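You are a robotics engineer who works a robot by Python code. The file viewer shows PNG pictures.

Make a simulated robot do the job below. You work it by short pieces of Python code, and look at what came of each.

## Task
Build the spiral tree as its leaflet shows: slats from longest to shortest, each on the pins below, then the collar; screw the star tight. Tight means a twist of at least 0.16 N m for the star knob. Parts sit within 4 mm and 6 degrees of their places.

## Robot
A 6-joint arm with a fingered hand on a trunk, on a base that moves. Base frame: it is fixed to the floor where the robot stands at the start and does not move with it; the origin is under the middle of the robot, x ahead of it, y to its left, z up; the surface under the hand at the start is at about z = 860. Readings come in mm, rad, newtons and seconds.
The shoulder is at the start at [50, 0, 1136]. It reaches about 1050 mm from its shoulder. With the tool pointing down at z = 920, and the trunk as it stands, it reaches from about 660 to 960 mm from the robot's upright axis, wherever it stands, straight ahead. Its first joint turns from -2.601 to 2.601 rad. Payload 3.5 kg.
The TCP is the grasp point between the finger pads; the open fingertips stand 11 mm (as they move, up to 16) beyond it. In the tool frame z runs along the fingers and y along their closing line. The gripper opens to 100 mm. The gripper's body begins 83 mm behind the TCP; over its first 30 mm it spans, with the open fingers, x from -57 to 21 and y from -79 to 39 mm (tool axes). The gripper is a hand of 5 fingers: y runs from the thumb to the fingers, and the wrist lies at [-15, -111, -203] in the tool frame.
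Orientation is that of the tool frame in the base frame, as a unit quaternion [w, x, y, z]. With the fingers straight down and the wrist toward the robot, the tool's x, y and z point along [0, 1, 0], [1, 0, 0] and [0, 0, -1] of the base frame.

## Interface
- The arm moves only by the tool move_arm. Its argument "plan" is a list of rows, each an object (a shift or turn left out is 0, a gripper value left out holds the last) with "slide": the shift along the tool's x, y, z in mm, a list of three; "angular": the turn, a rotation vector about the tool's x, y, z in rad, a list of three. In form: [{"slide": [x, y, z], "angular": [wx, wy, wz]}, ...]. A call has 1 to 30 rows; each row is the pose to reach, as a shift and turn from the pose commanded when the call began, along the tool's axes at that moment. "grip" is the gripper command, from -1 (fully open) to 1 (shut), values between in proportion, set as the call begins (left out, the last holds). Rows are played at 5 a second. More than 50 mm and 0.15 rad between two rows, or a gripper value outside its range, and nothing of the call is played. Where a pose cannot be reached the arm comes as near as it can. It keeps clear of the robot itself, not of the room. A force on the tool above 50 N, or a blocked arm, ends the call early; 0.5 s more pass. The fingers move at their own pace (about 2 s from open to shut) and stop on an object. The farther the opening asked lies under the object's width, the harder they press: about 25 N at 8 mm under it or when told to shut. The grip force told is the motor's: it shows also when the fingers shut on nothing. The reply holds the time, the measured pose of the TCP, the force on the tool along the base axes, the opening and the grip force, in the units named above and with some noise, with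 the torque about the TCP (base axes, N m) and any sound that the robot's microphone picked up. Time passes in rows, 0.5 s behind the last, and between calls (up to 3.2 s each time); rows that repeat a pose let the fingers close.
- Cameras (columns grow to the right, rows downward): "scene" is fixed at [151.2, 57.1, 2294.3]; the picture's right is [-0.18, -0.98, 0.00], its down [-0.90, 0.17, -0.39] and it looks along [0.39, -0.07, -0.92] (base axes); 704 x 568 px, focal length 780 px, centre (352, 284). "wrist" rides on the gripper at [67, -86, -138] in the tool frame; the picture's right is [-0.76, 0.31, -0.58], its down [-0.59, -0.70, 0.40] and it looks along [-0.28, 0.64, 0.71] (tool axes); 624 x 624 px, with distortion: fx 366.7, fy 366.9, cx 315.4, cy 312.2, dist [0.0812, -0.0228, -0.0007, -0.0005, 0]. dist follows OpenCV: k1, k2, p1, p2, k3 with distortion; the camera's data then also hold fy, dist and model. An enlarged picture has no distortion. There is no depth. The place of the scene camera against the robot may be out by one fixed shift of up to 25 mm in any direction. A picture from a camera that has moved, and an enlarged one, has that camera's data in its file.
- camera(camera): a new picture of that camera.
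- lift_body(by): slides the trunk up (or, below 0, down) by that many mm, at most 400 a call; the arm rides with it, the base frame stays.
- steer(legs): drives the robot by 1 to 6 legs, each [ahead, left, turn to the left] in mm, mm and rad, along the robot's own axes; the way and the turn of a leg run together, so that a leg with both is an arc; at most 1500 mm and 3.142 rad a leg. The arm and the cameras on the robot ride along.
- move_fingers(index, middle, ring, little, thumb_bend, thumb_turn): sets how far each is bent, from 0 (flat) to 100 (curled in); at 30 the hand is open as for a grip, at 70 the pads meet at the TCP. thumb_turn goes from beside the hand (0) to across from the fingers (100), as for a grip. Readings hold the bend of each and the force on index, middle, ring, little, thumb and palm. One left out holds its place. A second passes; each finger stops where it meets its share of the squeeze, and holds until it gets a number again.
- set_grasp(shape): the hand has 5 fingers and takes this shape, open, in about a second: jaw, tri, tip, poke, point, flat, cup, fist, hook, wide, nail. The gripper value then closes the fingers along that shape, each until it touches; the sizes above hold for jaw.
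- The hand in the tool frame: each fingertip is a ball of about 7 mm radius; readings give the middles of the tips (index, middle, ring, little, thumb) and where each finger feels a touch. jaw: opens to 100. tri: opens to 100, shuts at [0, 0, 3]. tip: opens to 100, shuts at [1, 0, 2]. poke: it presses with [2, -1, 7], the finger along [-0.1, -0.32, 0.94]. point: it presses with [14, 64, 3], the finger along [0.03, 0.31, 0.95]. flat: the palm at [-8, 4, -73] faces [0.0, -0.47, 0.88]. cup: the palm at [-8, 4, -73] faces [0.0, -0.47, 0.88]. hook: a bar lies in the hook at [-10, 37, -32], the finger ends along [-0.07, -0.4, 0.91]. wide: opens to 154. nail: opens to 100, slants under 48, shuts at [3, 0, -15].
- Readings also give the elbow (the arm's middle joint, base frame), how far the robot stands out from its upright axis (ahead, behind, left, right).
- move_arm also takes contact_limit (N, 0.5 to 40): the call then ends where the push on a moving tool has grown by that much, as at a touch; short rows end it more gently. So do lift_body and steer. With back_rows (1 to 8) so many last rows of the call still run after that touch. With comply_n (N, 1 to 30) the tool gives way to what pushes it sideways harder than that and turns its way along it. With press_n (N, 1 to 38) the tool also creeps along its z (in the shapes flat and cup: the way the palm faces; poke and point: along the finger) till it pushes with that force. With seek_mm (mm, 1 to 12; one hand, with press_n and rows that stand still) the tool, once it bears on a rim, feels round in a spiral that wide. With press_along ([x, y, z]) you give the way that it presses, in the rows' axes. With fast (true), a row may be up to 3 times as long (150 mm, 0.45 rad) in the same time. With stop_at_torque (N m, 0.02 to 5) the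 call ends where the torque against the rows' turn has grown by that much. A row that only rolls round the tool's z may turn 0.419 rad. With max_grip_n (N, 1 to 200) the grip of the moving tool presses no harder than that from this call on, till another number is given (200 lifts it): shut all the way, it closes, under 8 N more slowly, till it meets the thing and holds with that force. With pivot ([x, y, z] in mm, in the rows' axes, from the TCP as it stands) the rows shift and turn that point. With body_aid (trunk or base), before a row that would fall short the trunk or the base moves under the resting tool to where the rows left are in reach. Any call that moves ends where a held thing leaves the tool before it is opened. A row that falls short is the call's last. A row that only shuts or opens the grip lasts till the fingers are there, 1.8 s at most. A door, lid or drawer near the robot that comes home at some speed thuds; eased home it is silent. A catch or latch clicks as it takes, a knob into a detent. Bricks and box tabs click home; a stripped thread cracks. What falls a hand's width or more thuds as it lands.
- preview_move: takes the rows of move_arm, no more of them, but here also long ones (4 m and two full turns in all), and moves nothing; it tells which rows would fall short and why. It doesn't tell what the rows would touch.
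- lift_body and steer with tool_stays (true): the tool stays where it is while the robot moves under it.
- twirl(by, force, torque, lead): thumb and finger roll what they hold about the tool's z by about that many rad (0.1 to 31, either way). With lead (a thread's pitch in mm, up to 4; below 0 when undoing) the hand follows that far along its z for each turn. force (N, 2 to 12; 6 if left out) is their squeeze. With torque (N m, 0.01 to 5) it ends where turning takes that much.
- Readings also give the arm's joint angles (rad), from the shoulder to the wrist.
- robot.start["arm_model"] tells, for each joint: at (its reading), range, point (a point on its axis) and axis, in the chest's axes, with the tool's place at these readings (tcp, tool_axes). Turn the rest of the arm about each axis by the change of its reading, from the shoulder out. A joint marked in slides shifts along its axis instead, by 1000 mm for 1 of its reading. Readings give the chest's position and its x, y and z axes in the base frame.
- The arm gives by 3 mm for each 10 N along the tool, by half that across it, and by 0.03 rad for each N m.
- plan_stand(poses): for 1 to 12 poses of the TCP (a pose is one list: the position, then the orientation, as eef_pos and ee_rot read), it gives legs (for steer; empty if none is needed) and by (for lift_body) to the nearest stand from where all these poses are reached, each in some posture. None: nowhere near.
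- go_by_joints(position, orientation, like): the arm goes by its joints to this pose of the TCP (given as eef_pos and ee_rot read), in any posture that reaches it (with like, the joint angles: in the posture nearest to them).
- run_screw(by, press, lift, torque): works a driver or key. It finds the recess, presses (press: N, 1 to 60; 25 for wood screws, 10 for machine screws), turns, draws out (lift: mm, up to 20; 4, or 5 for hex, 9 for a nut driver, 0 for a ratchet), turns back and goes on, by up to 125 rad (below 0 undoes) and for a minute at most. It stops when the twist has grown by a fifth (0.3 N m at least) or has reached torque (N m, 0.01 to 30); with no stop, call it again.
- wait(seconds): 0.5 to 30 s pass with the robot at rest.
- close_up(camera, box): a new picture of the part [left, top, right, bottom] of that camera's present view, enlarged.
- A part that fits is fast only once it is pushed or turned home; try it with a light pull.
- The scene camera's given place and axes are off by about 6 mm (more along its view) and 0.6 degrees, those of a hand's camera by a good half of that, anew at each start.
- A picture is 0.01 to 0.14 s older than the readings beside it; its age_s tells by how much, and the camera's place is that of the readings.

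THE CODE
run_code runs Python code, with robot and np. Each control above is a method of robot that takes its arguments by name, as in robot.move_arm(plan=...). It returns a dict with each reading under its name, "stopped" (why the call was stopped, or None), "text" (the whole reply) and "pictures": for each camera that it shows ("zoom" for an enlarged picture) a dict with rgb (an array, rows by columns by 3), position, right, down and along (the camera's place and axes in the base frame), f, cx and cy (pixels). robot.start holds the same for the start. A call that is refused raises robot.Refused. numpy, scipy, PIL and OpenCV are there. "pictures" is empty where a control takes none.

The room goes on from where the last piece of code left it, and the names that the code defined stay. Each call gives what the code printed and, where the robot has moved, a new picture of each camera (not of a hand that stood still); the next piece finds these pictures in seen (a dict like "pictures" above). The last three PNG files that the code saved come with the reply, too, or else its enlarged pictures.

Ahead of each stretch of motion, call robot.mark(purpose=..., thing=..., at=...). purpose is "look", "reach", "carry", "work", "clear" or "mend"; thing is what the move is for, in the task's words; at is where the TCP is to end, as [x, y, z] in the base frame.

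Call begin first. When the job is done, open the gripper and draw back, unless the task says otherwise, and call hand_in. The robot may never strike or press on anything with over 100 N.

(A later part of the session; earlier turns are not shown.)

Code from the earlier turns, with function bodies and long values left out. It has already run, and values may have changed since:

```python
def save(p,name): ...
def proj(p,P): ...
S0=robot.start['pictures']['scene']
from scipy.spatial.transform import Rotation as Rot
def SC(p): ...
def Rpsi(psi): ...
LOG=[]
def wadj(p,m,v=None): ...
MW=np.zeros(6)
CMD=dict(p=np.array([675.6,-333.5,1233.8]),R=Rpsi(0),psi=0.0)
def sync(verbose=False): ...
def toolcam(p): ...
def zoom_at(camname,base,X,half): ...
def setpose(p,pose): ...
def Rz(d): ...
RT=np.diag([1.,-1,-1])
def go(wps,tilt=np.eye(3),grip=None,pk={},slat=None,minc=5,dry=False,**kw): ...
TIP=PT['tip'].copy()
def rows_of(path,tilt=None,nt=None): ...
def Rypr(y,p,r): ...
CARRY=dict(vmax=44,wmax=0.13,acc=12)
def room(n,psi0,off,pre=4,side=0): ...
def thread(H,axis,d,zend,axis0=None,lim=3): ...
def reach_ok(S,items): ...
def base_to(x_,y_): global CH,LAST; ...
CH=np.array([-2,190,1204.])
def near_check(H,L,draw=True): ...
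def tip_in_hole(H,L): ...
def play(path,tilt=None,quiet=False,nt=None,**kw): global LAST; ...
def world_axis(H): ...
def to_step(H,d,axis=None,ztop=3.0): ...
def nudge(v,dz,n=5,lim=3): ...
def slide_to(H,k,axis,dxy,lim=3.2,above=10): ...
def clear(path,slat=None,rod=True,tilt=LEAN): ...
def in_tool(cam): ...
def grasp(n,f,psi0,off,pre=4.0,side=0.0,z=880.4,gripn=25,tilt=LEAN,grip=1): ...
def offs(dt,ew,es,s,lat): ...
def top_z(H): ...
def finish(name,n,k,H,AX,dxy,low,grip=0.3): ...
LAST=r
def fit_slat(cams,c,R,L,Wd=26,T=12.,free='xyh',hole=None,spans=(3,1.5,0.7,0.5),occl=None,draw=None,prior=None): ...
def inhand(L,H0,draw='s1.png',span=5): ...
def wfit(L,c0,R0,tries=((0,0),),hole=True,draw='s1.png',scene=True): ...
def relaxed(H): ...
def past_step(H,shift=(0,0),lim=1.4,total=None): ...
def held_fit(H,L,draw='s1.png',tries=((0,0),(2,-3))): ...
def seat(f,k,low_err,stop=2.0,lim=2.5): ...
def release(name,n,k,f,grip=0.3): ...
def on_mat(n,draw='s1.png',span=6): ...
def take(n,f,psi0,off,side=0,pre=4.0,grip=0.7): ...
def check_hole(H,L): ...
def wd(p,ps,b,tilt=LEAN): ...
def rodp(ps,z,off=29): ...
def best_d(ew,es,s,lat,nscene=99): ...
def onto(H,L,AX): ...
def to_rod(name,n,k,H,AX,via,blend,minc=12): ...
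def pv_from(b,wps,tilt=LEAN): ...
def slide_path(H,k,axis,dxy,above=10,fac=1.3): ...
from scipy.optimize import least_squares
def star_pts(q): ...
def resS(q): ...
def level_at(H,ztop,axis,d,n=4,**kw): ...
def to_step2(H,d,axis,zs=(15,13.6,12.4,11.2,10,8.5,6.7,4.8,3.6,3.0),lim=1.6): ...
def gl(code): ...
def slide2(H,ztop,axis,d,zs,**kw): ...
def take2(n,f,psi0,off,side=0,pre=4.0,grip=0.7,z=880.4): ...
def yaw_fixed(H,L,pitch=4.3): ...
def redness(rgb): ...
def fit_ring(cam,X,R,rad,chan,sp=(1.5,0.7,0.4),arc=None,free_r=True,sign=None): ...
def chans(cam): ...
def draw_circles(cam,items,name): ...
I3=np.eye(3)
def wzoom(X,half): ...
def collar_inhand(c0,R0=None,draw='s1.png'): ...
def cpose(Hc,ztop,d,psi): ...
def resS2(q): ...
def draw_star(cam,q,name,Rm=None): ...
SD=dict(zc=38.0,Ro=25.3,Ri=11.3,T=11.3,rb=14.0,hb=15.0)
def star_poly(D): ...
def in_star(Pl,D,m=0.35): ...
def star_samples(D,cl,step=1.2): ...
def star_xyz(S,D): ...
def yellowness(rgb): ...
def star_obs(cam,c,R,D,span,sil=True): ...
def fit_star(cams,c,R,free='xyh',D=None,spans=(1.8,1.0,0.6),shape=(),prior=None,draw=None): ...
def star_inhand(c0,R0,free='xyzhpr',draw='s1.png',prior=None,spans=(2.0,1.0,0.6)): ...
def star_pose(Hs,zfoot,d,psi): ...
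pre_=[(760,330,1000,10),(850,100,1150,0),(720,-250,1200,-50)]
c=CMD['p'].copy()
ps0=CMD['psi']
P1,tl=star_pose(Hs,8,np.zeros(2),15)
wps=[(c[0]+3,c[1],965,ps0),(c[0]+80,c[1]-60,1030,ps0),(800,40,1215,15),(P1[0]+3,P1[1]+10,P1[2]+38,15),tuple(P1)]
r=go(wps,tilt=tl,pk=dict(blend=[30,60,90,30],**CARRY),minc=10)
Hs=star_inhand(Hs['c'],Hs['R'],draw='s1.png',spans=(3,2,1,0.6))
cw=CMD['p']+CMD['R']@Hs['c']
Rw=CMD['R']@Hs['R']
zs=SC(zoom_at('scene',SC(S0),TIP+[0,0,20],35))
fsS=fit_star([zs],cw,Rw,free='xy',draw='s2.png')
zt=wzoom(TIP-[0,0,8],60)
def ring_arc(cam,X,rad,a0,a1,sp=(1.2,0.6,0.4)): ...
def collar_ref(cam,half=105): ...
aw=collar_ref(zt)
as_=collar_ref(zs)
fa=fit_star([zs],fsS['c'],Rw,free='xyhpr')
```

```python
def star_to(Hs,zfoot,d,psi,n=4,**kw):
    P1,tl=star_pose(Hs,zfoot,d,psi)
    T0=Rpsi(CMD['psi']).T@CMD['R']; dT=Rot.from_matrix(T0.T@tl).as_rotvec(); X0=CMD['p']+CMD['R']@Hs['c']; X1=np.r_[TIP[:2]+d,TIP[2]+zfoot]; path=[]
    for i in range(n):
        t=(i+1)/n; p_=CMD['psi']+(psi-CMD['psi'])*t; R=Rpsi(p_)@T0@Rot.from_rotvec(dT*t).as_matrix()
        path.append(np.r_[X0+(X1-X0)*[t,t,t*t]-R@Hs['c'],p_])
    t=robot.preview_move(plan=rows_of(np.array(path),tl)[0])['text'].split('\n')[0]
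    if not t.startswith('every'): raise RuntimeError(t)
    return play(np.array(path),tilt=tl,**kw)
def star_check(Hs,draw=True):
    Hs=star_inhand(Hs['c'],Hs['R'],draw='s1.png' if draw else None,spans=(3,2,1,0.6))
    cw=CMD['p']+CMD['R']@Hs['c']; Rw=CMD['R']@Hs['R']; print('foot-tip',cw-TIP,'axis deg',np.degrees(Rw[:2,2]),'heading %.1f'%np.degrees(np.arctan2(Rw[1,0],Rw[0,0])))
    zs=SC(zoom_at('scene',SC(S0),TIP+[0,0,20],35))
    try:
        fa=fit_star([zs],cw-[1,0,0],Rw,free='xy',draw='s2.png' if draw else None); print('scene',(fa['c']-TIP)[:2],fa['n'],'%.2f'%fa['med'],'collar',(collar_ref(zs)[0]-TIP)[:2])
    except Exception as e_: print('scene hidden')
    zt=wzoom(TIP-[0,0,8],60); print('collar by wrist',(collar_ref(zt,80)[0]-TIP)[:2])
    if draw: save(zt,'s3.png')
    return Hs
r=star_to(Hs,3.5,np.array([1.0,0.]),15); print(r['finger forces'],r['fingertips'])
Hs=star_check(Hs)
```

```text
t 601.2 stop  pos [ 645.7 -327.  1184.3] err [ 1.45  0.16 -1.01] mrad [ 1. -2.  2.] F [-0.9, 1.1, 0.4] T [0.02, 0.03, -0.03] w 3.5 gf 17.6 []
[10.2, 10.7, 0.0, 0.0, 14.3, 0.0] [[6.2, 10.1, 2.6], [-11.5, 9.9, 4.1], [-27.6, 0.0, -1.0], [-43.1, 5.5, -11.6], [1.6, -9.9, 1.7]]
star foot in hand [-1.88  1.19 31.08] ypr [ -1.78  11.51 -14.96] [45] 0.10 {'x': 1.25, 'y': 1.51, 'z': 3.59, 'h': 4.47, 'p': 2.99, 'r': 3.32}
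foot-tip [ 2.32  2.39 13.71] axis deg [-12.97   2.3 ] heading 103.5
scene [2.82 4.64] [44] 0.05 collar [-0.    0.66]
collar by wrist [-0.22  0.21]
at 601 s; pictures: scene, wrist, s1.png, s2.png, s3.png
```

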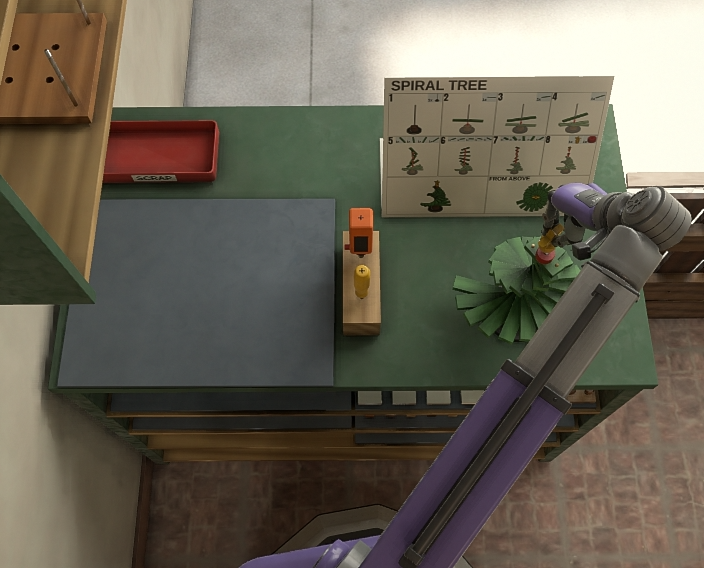

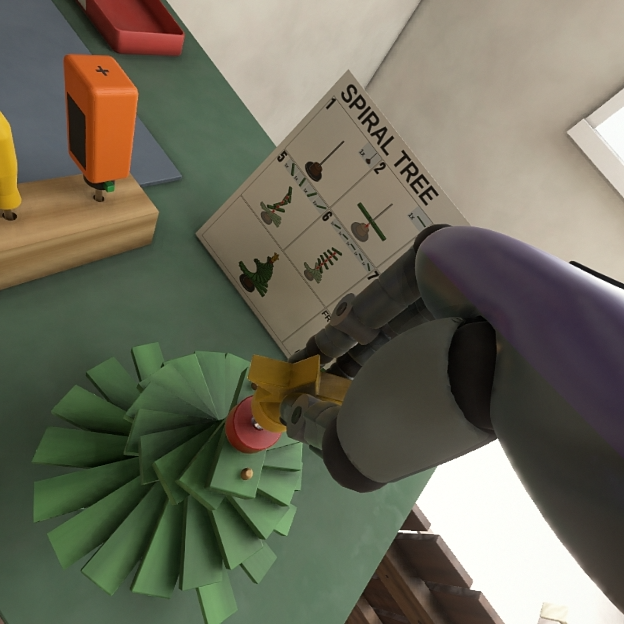

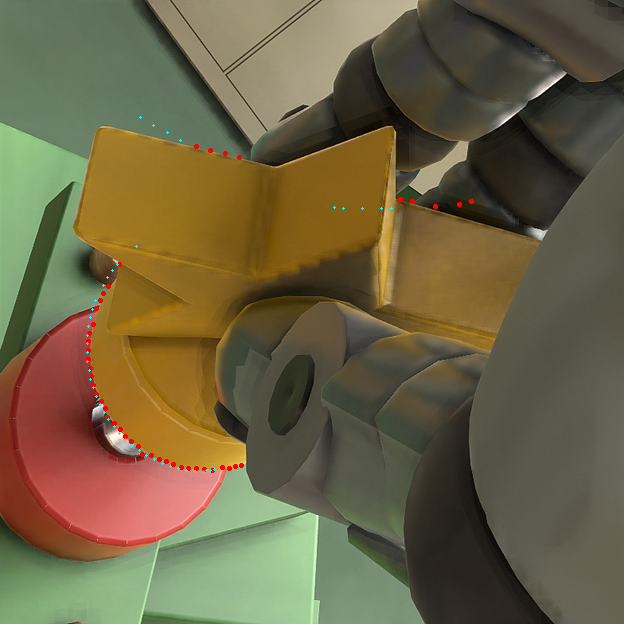

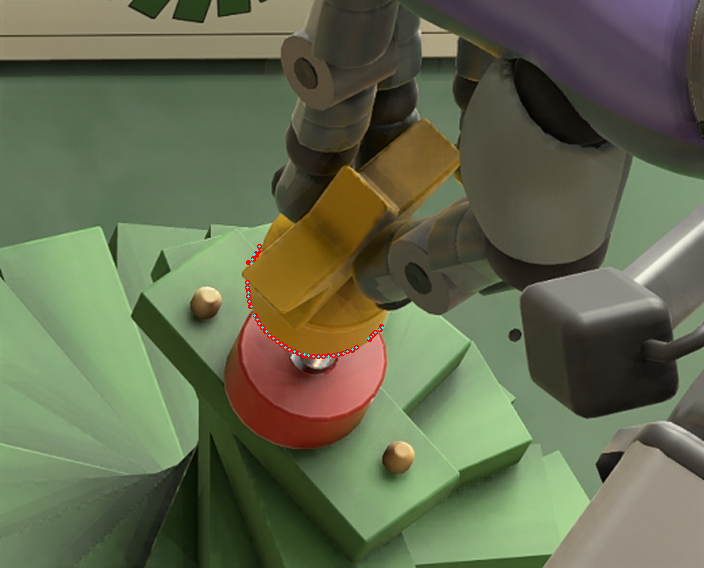

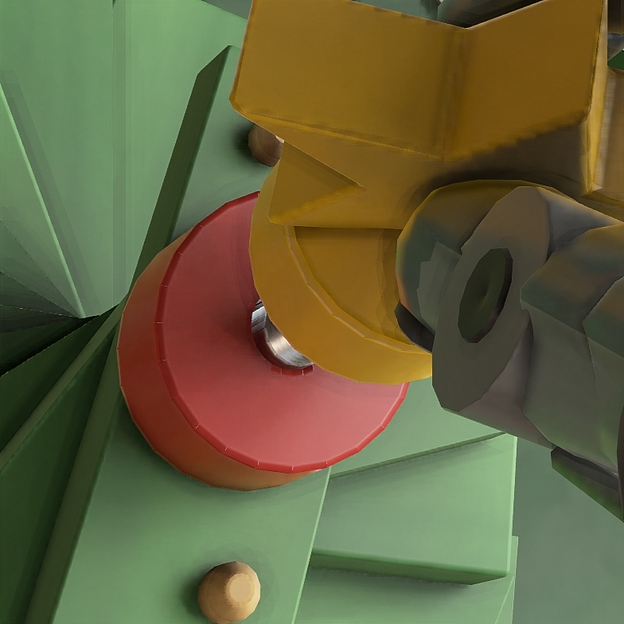

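```python
pose=(CMD['p'].copy(),CMD['R'].copy())
zw=wadj(setpose(dict(Hs['zh']),pose),MW); zs=SC(zoom_at('scene',SC(S0),TIP+[0,0,30],35))
obsC=[(zw,(2,1),98,126),(zw,(2,-1),73,232),(zw,(0,1),395,126),(zw,(0,-1),379,247),(zw,(1,1),276,167),(zw,(1,-1),255,274),(zw,(9,1),397,203),(zw,(9,-1),385,305),(zw,(4,-1),108,335),(zw,(3,-1),186,302)]
def local_pts():
    Pg=star_poly(SD); return {(i,s_):np.array([Pg[i,0],-s_*SD['T']/2,Pg[i,1]]) for i in range(10) for s_ in(1,-1)}
LP=local_pts()
def resC(x):
    R=Rot.from_euler('ZYX',x[3:],degrees=True).as_matrix()
    return np.concatenate([(proj(p,x[:3]+R@LP[k])-[u,v])/10 for p,k,u,v in obsC])
s0=least_squares(resC,[*(TIP+[0,0,5]),120,0,0]); print(s0.x,np.abs(s0.fun).max())
R0=Rot.from_euler('ZYX',s0.x[3:],degrees=True).as_matrix()
fa=fit_star([zw],s0.x[:3],R0,free='xyzhpr',spans=(2,1,.6),draw='s1.png'); print(fa['c']-TIP,fa['eul'],fa['n'],fa['med'],fa['sd'])
fb=fit_star([zs],fa['c'],fa['R'],free='xy',draw='s2.png'); print(fb['c']-TIP,fb['n'],fb['med'])
Hs=dict(c=CMD['R'].T@(fa['c']-CMD['p']),R=CMD['R'].T@fa['R']); print(Hs['c'],Rot.from_matrix(RT.T@Hs['R']).as_euler('ZYX',degrees=True))
for t_ in LAST['fingertips']: print(Hs['R'].T@(np.array(t_)-Hs['c'])-[0,0,SD['zc']])
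print(LAST['text'])
```

```text
[ 648.38 -328.11 1144.27  119.14    9.2    -2.31] 0.5511103674543364
[5.71 0.9  4.76] [119.41   8.53  -1.7 ] [100] 0.1288776754385002 {'x': np.float64(0.16), 'y': np.float64(0.07), 'z': np.float64(0.42), 'h': np.float64(0.17), 'p': np.float64(0.08), 'r': np.float64(0.12)}
[6.   1.54 4.76] [80] 0.15645520073371935
[-5.13  4.48 39.58] [14.34 15.17 -2.69]
[ -0.42 -10.04  -0.43]
[-16.53  -5.19  -6.13]
[-30.56   8.31  -4.01]
[-49.14   6.54   1.86]
[-0.18 10.41  1.53]
clock: 601.2
eef_pos: [645.7, -327.0, 1184.3]
ee_rot: [-0.056, 0.608, 0.792, 0.016]
ft_force: [-0.9, 1.1, 0.4]
ft_torque: [0.02, 0.03, -0.03]
width: 3.5
grip_force: 17.6
shape: jaw
bend: [68.0, 67.0, 72.0, 72.0, 67.0, 100.0]
finger forces: [10.2, 10.7, 0.0, 0.0, 14.3, 0.0]
fingertips: [[6.2, 10.1, 2.6], [-11.5, 9.9, 4.1], [-27.6, 0.0, -1.0], [-43.1, 5.5, -11.6], [1.6, -9.9, 1.7]]
touch: [[5.7, 5.6, 2.6], [-7.5, 9.6, 2.9], -, -, [1.8, -4.6, 2.4]]
joint angles: [0.838, 1.876, 0.0, 0.141, 0.579, -1.646, -0.951]
elbow: [489.6, -318.4, 1357.9]
joints allow a turn about the tool's z of: [2.443, 0.0]
trunk travel left (down, up): [-699.0, 11.0]
robot x, y, heading: [110.9, 53.8, 0.0]
stands out: [589.0, 349.0, 315.0, 500.0]
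chest position: [108.5, 50.3, 1202.0]
chest axes: [[1.0, 0.0003, -0.0004], [-0.0003, 1.0, 0.0004], [0.0004, -0.0004, 1.0]]
at 601 s; pictures: s1.png, s2.png
```

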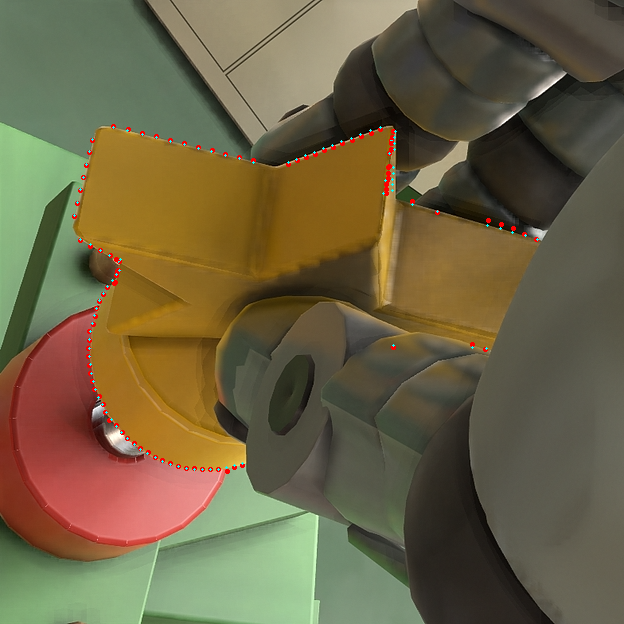

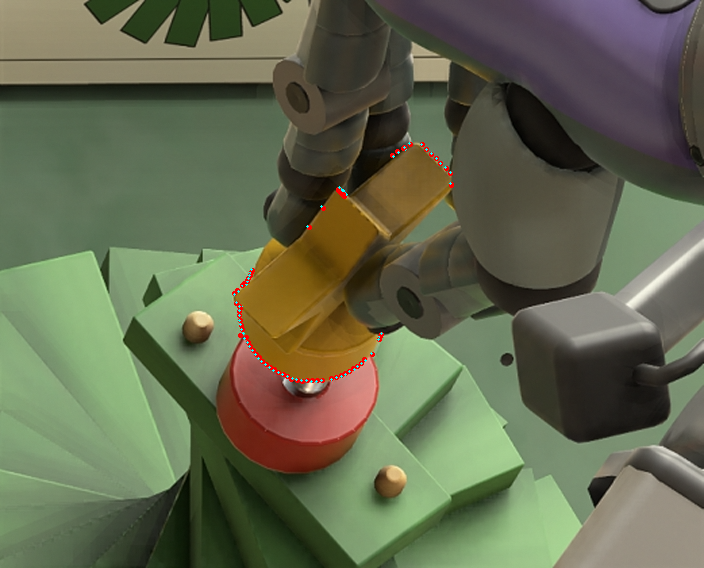

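```python
robot.mark(purpose='mend',thing='star',at=[float(v) for v in CMD['p']])
r=robot.move_fingers(middle=55,ring=55,little=55); LAST=r; LOG.append(r)
print(r['clock'],r['stopped'],r['finger forces'],r['fingertips'],r['touch'],r['bend'],r['width'],r['grip_force'])
def star_multi(Hs,draw=True,tries=((0,0),(0,-5),(0,5),(-6,0),(6,0),(0,-10))):
    w=robot.camera(camera='wrist')['pictures']['wrist']; ctr=Hs['c']+Hs['R'][:,2]*SD['zc']; zh=toolcam(zoom_at('wrist',toolcam(w),ctr,70)); best=None
    for dy,dp in tries:
        R0=Hs['R']@Rypr(dy,dp,0)
        try: f=fit_star([zh],ctr-R0[:,2]*SD['zc'],R0,free='xyzhpr',spans=(3,2,1,0.6))
        except Exception: continue
        f['sc']=f['n'][0]-200*f['med']
        if best is None or f['sc']>best['sc']: best=f
        if f['n'][0]>90 and f['med']<0.09: break
    f=fit_star([zh],best['c'],best['R'],free='xyzhpr',spans=(0.6,),draw='s1.png' if draw else None); f['eul']=Rot.from_matrix(RT.T@f['R']).as_euler('ZYX',degrees=True); f['zh']=zh
    cw=CMD['p']+CMD['R']@f['c']; Rw=CMD['R']@f['R']; f['cw']=cw; f['Rw']=Rw
    print('star foot in hand',f['c'],'ypr',f['eul'],f['n'],'%.2f'%f['med'],'| foot-tip',cw-TIP,'axis deg',np.degrees(Rw[:2,2]),'heading %.1f'%np.degrees(np.arctan2(Rw[1,0],Rw[0,0])))
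    print('tips on star',[(f['R'].T@(np.array(LAST['fingertips'][i])-f['c'])-[0,0,SD['zc']]).round(1).tolist() for i in (0,1,4)])
    return f
Hs=star_multi(Hs)
```

```text
602.1 None [10.2, 0.1, 0.0, 0.0, 10.2, 0.1] [[8.4, 11.3, 3.1], [-9.6, 25.7, 4.2], [-26.7, 22.3, 0.1], [-43.0, 27.9, -12.4], [-2.5, -7.5, 1.5]] [[5.8, 7.1, 2.7], None, None, None, [1.3, -3.6, 2.2]] [67.0, 55.0, 59.0, 55.0, 67.0, 100.0] 6.3 9.8
star foot in hand [-5.41  5.8  38.7 ] ypr [30.41 14.95  0.94] [88] 0.08 | foot-tip [7.12 0.9  5.55] axis deg [-5.83  5.86] heading 135.1
tips on star [[-0.4, -11.1, -1.3], [-22.1, -14.5, -8.2], [-0.7, 10.6, -0.0]]
at 602 s; pictures: scene, wrist, s1.png
```

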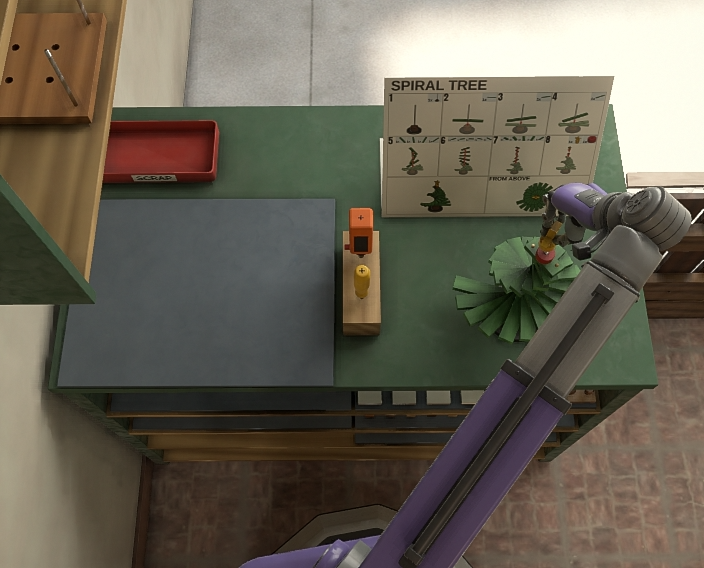

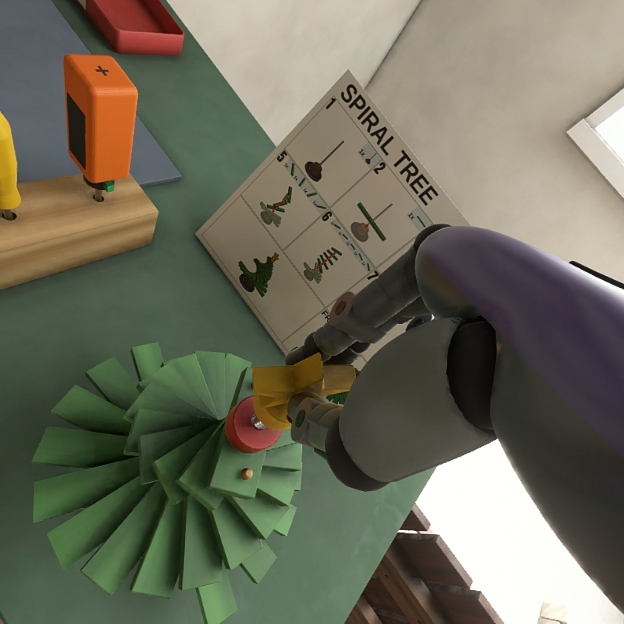

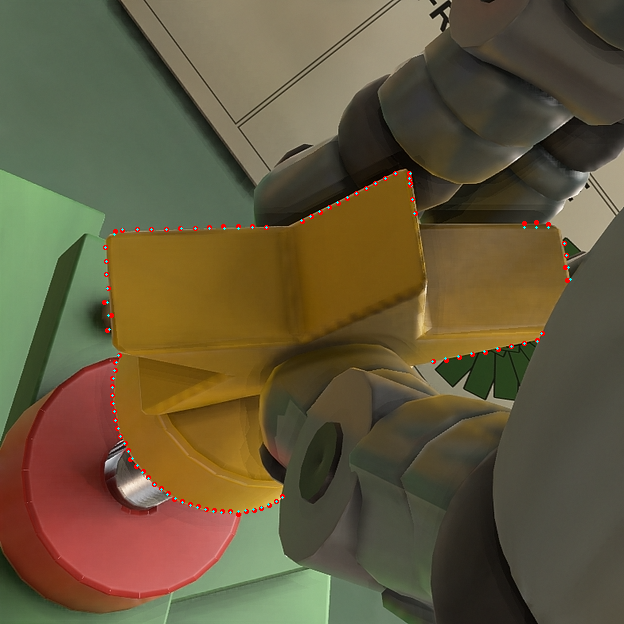

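```python
P1,tl=star_pose(Hs,4,np.zeros(2),10); print(P1,Rot.from_matrix(tl).as_rotvec(degrees=True))
def pv_seq(psis,zf,tl_):
    path=np.array([star_pose(Hs,zf,np.zeros(2),p_)[0] for p_ in psis]); return robot.preview_move(plan=rows_of(path,tl_,1)[0])['text'].split('\n')[0]
for zf in (4,-1):
    print(zf,[p_ for p_ in range(0,32,2) if pv_seq([p_],zf,tl).startswith('every')][-1:],[p_ for p_ in range(-160,-100,2) if pv_seq([0,-60,p_],zf,tl).startswith('every')][:1])
```

```text
[ 640.77 -332.07 1183.79   10.  ] [ 6.66 13.42  0.78]
4 [18] [-160]
-1 [18] [-160]
at 602 s; pictures: scene, wrist
```

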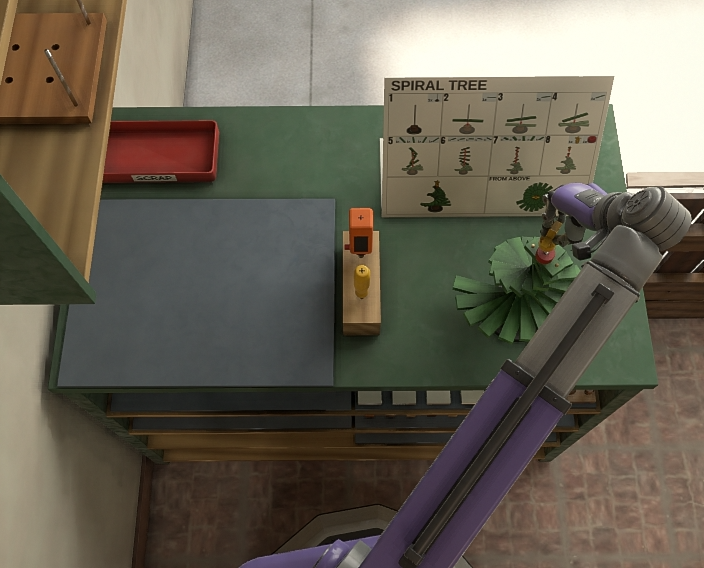

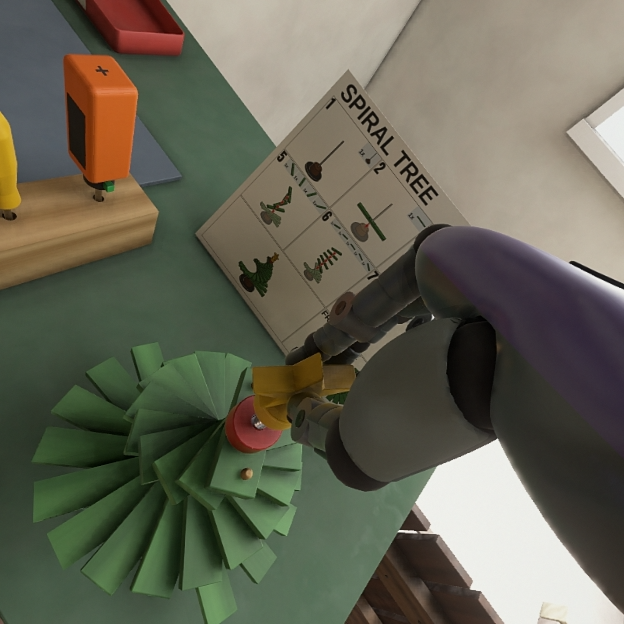

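```python
print([p_ for p_ in range(-230,-150,2) if pv_seq([0,-60,-120,p_],-1,tl).startswith('every')][:1])
print(clear([star_pose(Hs,-1,np.zeros(2),p_)[0] for p_ in range(-200,20,10)],rod=False,tilt=tl))
robot.mark(purpose='carry',thing='star',at=[float(v) for v in star_pose(Hs,-1,np.zeros(2),14)[0][:3]])
r=star_to(Hs,3.5,np.array([0.3,0.]),14,n=5); print(r['finger forces'],r['fingertips'])
Hs=star_multi(Hs)
def refs(Hs,draw=True):
    zs=SC(zoom_at('scene',SC(S0),TIP+[0,0,20],35))
    try:
        fa=fit_star([zs],Hs['cw'],Hs['Rw'],free='xy',draw='s2.png' if draw else None); print('scene: star',(fa['c']-TIP)[:2],fa['n'],'%.2f'%fa['med'],'collar',(collar_ref(zs)[0]-TIP)[:2])
    except Exception as e_: print('scene hidden')
    zt=wzoom(TIP-[0,0,8],60); a_=collar_ref(zt,80); print('collar by wrist',(a_[0]-TIP)[:2],a_[2])
    if draw: draw_circles(zt,[(a_[0],I3,14.85,'cyan')],'s3.png')
refs(Hs)
```

```text
[-162]
{}
t 603.5 stop  pos [ 642.4 -332.3 1184. ] err [ 1.06 -0.2   0.71] mrad [-0.  1. -3.] F [0.1, -1.3, 0.6] T [0.02, 0.02, 0.0] w 6.3 gf 10.6 []
[10.3, 0.1, 0.0, 0.1, 10.5, 0.0] [[8.4, 11.3, 3.1], [-10.7, 24.8, 4.2], [-27.9, 24.6, 0.0], [-42.8, 28.1, -12.1], [-1.0, -8.7, 1.7]]
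star foot in hand [-4.45  5.2  38.4 ] ypr [28.82 14.35  0.14] [89] 0.05 | foot-tip [-0.43  0.71  4.08] axis deg [ 0.13 -0.73] heading 132.0
tips on star [[-0.7, -11.5, -1.9], [-22.9, -14.1, -8.7], [0.3, 10.6, -0.3]]
scene: star [-0.4   1.33] [75] 0.10 collar [-0.02  0.65]
collar by wrist [-0.61  0.44] 0.027329662222442153
at 604 s; pictures: scene, wrist, s1.png, s2.png, s3.png
```

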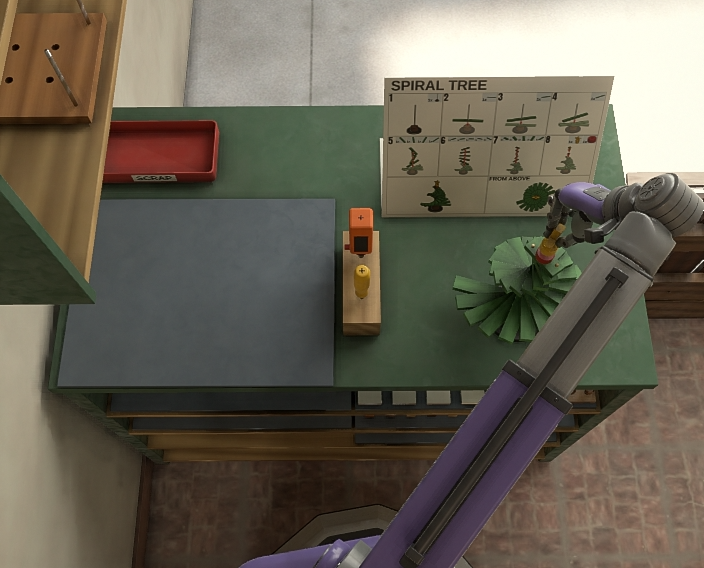

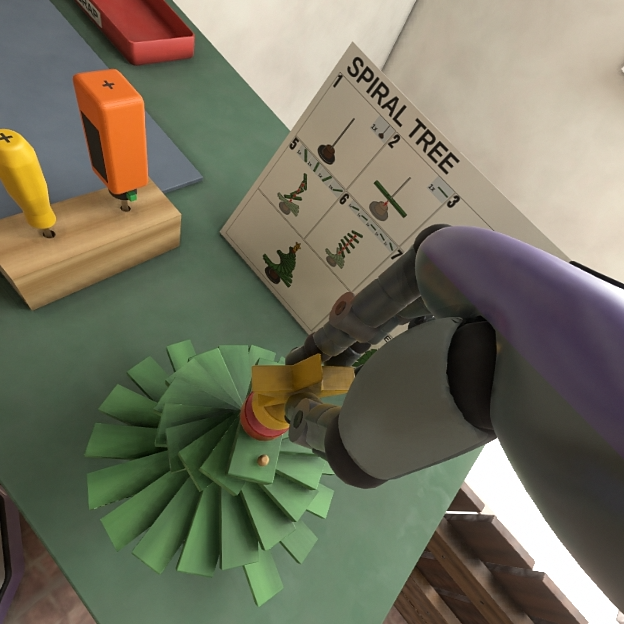

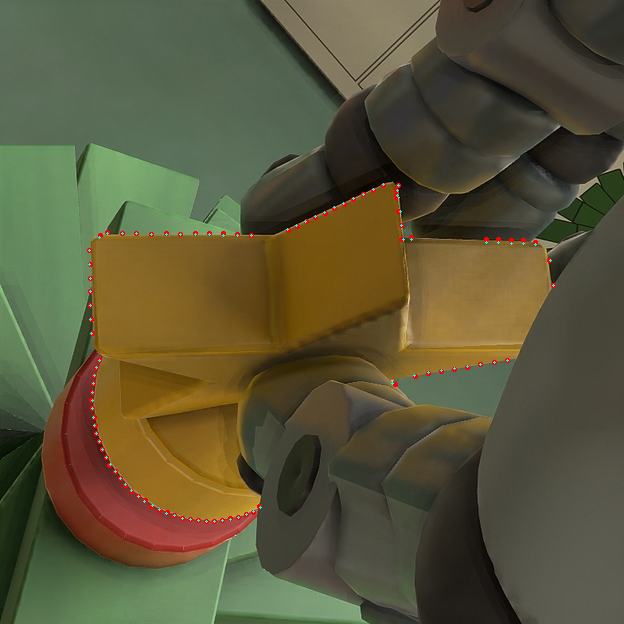

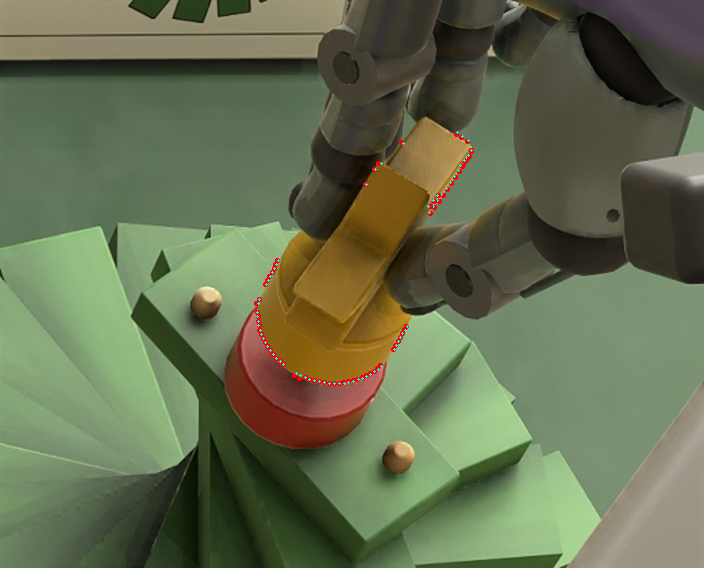

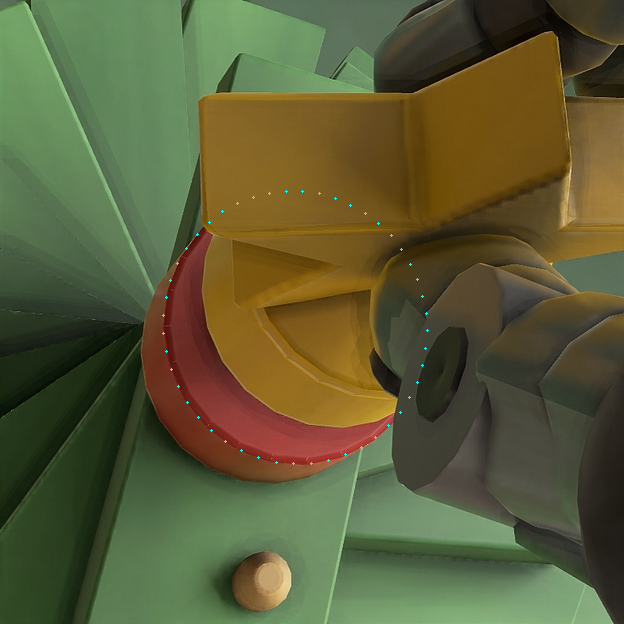

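```python
d=(Hs['cw']-TIP)[:2]+[0.25,-0.95]; print(d)
path=[]
for z_ in (3.4,2.4,1.5,0.7,0,-0.7,-1.4,-2.1,-2.8,-3.5,-4.2,-5): p_,tl=star_pose(Hs,z_,d,14); path.append(p_)
r=play(np.array(path),tilt=tl,nt=2,contact_limit=2.0); print(r['finger forces'],r['text'].split('\n')[0])
Hs=star_multi(Hs); refs(Hs)
```

```text
[-0.18 -0.24]
t 606.3 stop stopped in row 11: the force o pos [ 641.9 -332.1 1175.5] err [ 0.39  0.45 -0.18] mrad [ 5.  6. -3.] F [0.2, -0.2, -1.1] T [-0.04, 0.04, 0.05] w 6.3 gf 10.2 []
[10.1, 0.1, 0.1, 0.0, 10.7, 0.0] clock: 606.3
star foot in hand [-4.79  5.37 38.75] ypr [28.76 14.61  0.06] [86] 0.05 | foot-tip [-0.01 -0.46 -4.02] axis deg [-0.21  0.13] heading 132.0
tips on star [[-0.6, -11.5, -1.5], [-22.8, -14.2, -8.4], [0.4, 10.5, 0.2]]
scene: star [-1.11  0.79] [78] 0.26 collar [-0.07  0.65]
collar by wrist [0.24 0.13] 0.047877411479436915
at 606 s; pictures: scene, wrist, s1.png, s2.png, s3.png
```

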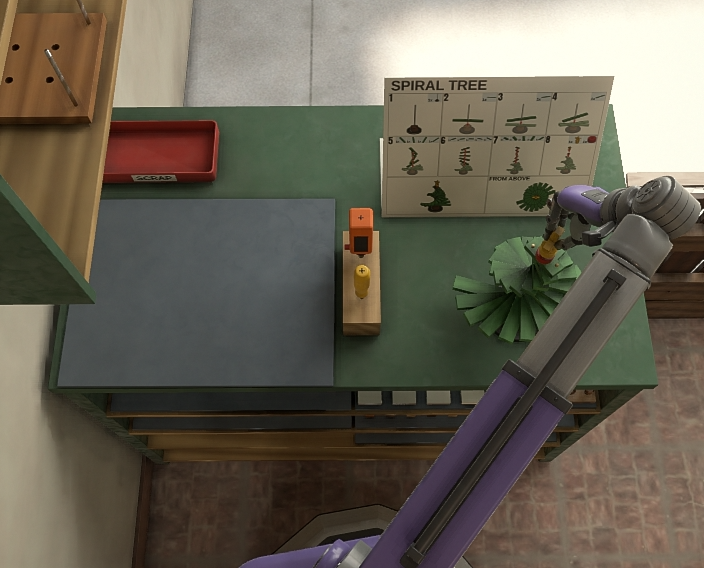

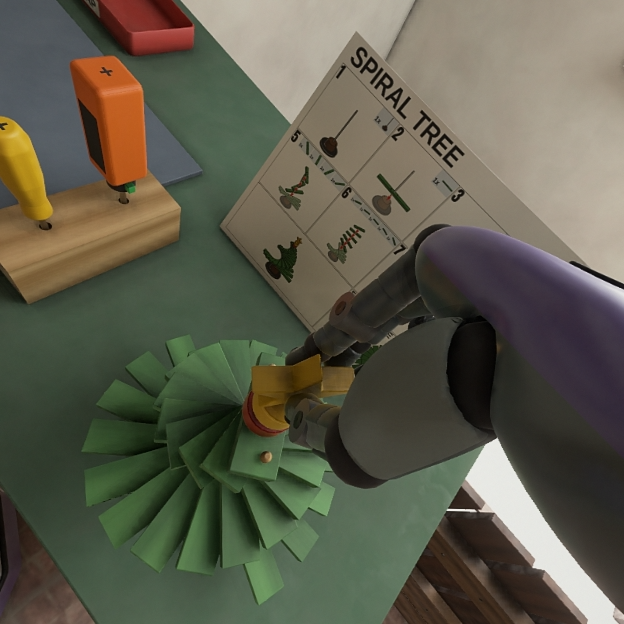

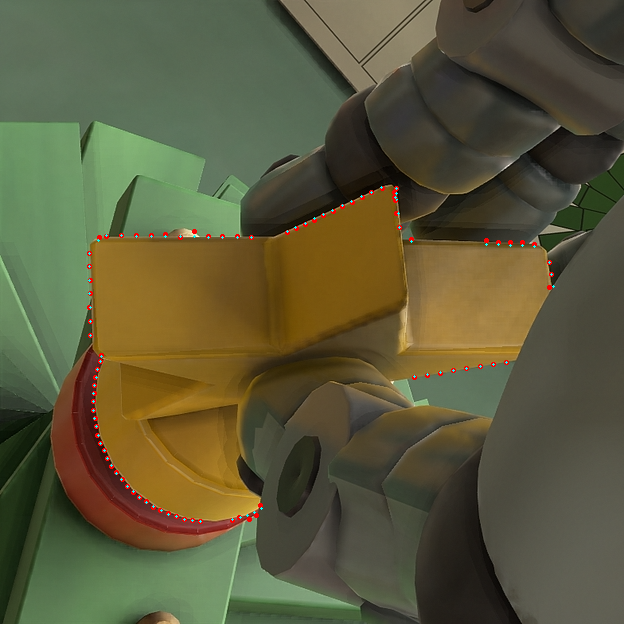

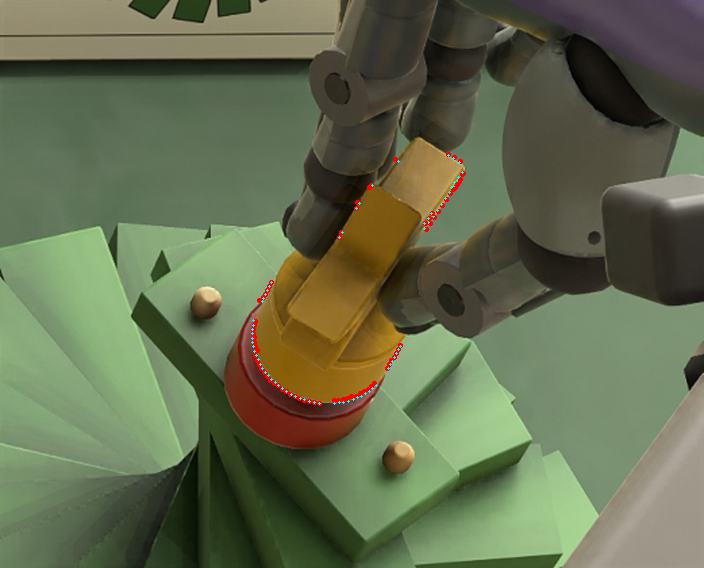

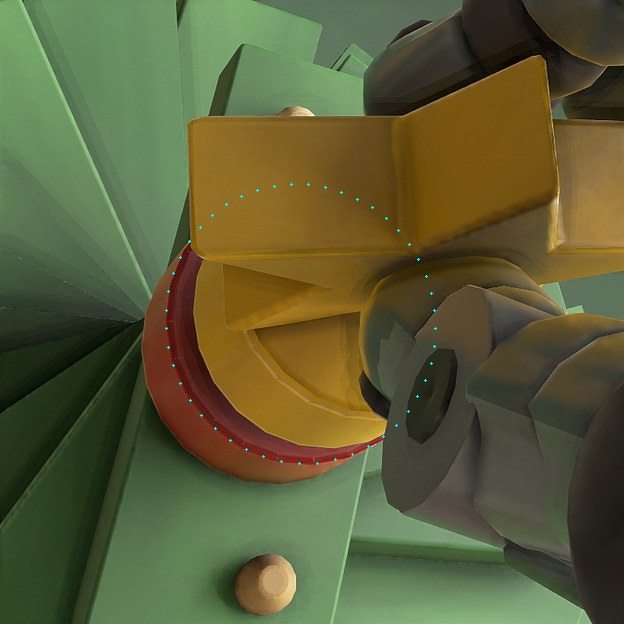

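```python
def about_axis(ax,dpsi,dz,base=None):
    p0,ps0=(CMD['p'],CMD['psi']) if base is None else base
    return [*(ax+Rz(dpsi)[:2,:2]@(p0[:2]-ax)),p0[2]+dz,ps0+dpsi]
def ramp(total,vmax,acc):
    for n in range(1,60):
        v=np.minimum(vmax,np.minimum(acc*(np.arange(n)+0.8),acc*(n-np.arange(n)-0.3)))
        if v.sum()>=abs(total): return np.cumsum(v)/v.sum()*total
axc=(Hs['cw']+Hs['Rw'][:,2]*20)[:2]; print(axc-TIP[:2])
angs=np.r_[0,ramp(-170,8.4,3.0)]
path=np.array([about_axis(axc,a_,0) for a_ in angs]); print(len(path),robot.preview_move(plan=rows_of(path)[0])['text'].split('\n')[0])
robot.mark(purpose='work',thing='star',at=[float(v) for v in path[-1][:3]])
z0=CMD['p'][2]
r=play(path,press_n=2.0,press_along=[float(v) for v in CMD['R'].T@[0,0,-1]],stop_at_torque=0.12); print(r['text']); print('dz',CMD['p'][2]-z0,CMD['psi'])
Hs=star_multi(Hs); refs(Hs)
```

```text
[-0.09 -0.41]
24 every row is in reach
t 611.6 stop  pos [ 642.1 -323.1 1174.7] err [2.07 1.38 1.86] mrad [-1.  6.  1.] F [2.8, -1.6, 2.7] T [-0.01, -0.01, 0.04] w 6.3 gf 11.9 []
clock: 611.6
eef_pos: [642.1, -323.1, 1174.7]
ee_rot: [0.013, 0.829, -0.545, 0.122]
ft_force: [2.8, -1.6, 2.7]
ft_torque: [-0.01, -0.01, 0.04]
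width: 6.3
grip_force: 11.9
shape: fingers
bend: [67.0, 55.0, 56.0, 55.0, 68.0, 100.0]
finger forces: [11.7, 0.1, 0.1, 0.0, 12.0, 0.0]
fingertips: [[8.0, 9.8, 2.4], [-10.7, 24.8, 4.2], [-27.9, 24.6, 0.0], [-42.8, 28.1, -12.1], [-2.7, -8.2, 1.5]]
touch: [[6.5, 6.3, 2.7], -, -, -, [0.7, -4.4, 2.6]]
joint angles: [0.487, 1.855, 0.0, 0.154, -0.59, -1.986, 2.11]
elbow: [609.3, -189.1, 1354.0]
joints allow a turn about the tool's z of: [0.0, -1.396]
trunk travel left (down, up): [-699.0, 11.0]
robot x, y, heading: [110.9, 53.8, 0.0]
stands out: [651.0, 349.0, 315.0, 399.0]
chest position: [109.0, 50.7, 1202.1]
chest axes: [[1.0, 0.0003, -0.0008], [-0.0003, 1.0, 0.0], [0.0008, 0.0, 1.0]]
dz -2.839981548126616 -155.98790015279275
star foot in hand [-4.69  4.76 38.7 ] ypr [38.02 13.92  2.69] [75] 0.09 | foot-tip [ 0.14  0.03 -6.71] axis deg [-0.35 -0.13] heading -29.0
tips on star [[-2.0, -10.0, -0.8], [-24.9, -10.7, -8.3], [0.3, 10.8, -0.3]]
scene: star [-2.89 -3.09] [7] 0.34 collar [ 1.03 -0.42]
collar by wrist [0.61 0.69] 0.052018338090135785
at 612 s; pictures: scene, wrist, s1.png, s2.png, s3.png
```

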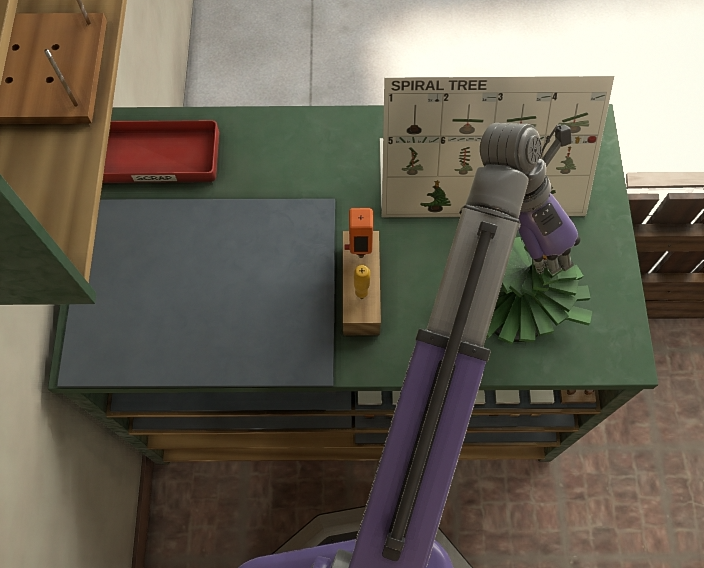

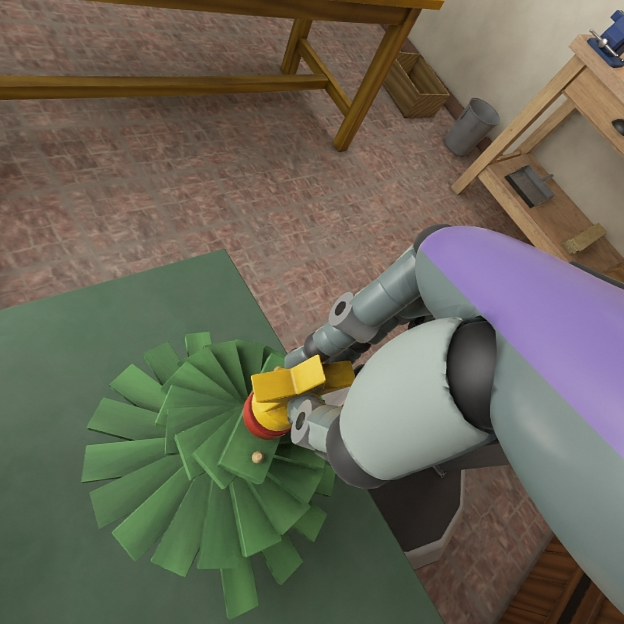

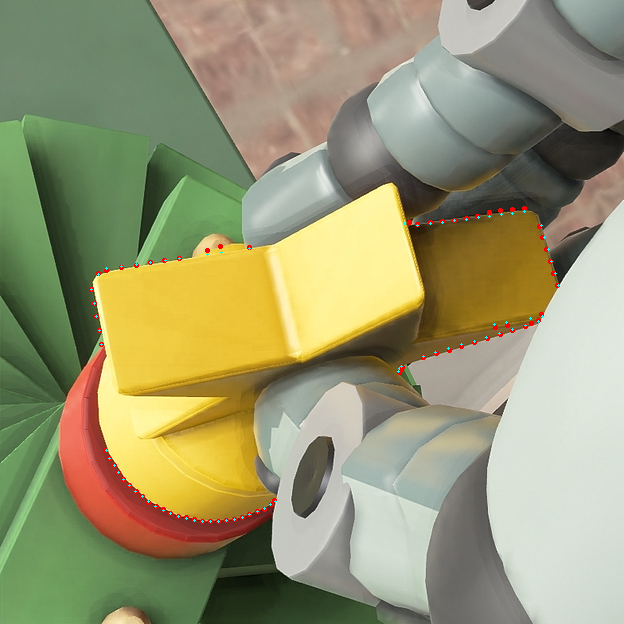

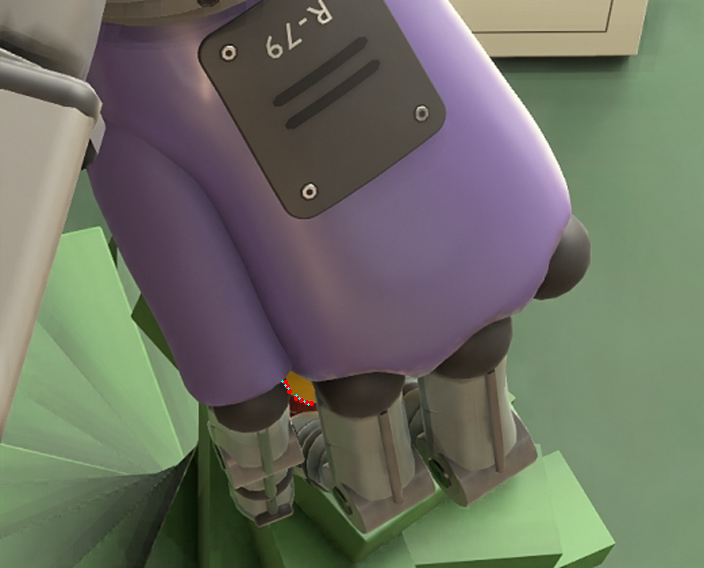

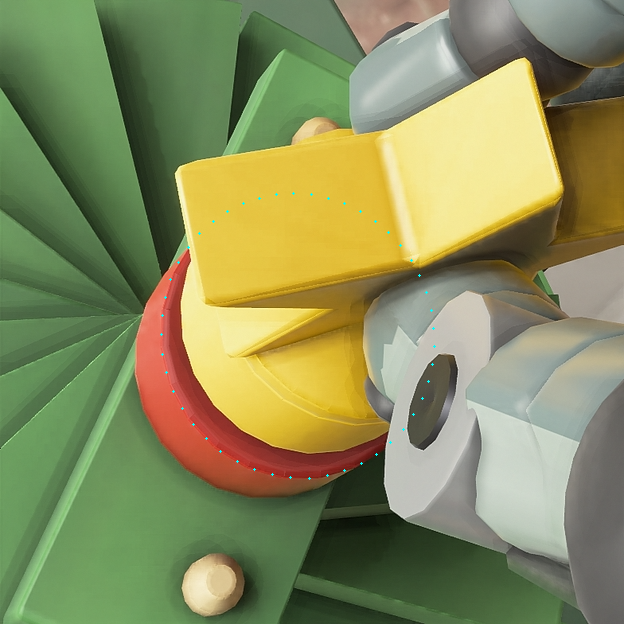

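```python
r=robot.set_grasp(shape='tri'); LAST=r; LOG.append(r); print(r['text'])
sync(True)
zt=wzoom(TIP+[0,0,25],70)
fa=fit_star([zt],Hs['cw']+[0,0,1],Hs['Rw'],free='xyzhpr',spans=(3,2,1,.6),draw='s1.png'); a_=collar_ref(zt,80)
print(fa['c']-TIP,fa['eul'],fa['n'],fa['med'],fa['sd'],'collar',a_[0]-TIP)
```

```text
clock: 612.5
eef_pos: [640.0, -324.4, 1172.8]
ee_rot: [0.013, 0.829, -0.545, 0.122]
ft_force: [0.7, -0.5, -0.4]
ft_torque: [0.0, 0.01, 0.0]
width: 96.7
grip_force: 0.0
shape: tri
bend: [34.0, 31.0, 90.0, 91.0, 30.0, 100.0]
finger forces: [0.0, 0.0, 0.1, 0.0, 0.0, 0.0]
fingertips: [[10.2, 50.9, 1.5], [-8.9, 55.6, 4.4], [-24.0, -14.7, -34.1], [-35.1, -12.8, -41.2], [0.4, -55.0, 3.1]]
joint angles: [0.487, 1.854, 0.0, 0.154, -0.588, -1.986, 2.11]
elbow: [609.3, -189.1, 1354.0]
trunk travel left (down, up): [-699.0, 11.0]
robot x, y, heading: [110.8, 53.8, 0.0]
stands out: [650.0, 349.0, 315.0, 414.0]
chest position: [108.8, 50.6, 1202.0]
chest axes: [[1.0, 0.0002, -0.0006], [-0.0002, 1.0, 0.0001], [0.0006, -0.0001, 1.0]]
sync [ 640.21 -324.14 1173.16] [0.18 0.33 0.31] [-0.12 -0.02 -0.  ] 1.3411245590712042
[ 0.67  0.32 -5.67] [-30.57  -0.16   0.3 ] [92] 0.08338513967385532 {'x': np.float64(0.11), 'y': np.float64(0.06), 'z': np.float64(0.31), 'h': np.float64(0.13), 'p': np.float64(0.11), 'r': np.float64(0.1)} collar [ -0.55  -0.68 -11.18]
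at 613 s; pictures: scene, wrist, s1.png
```

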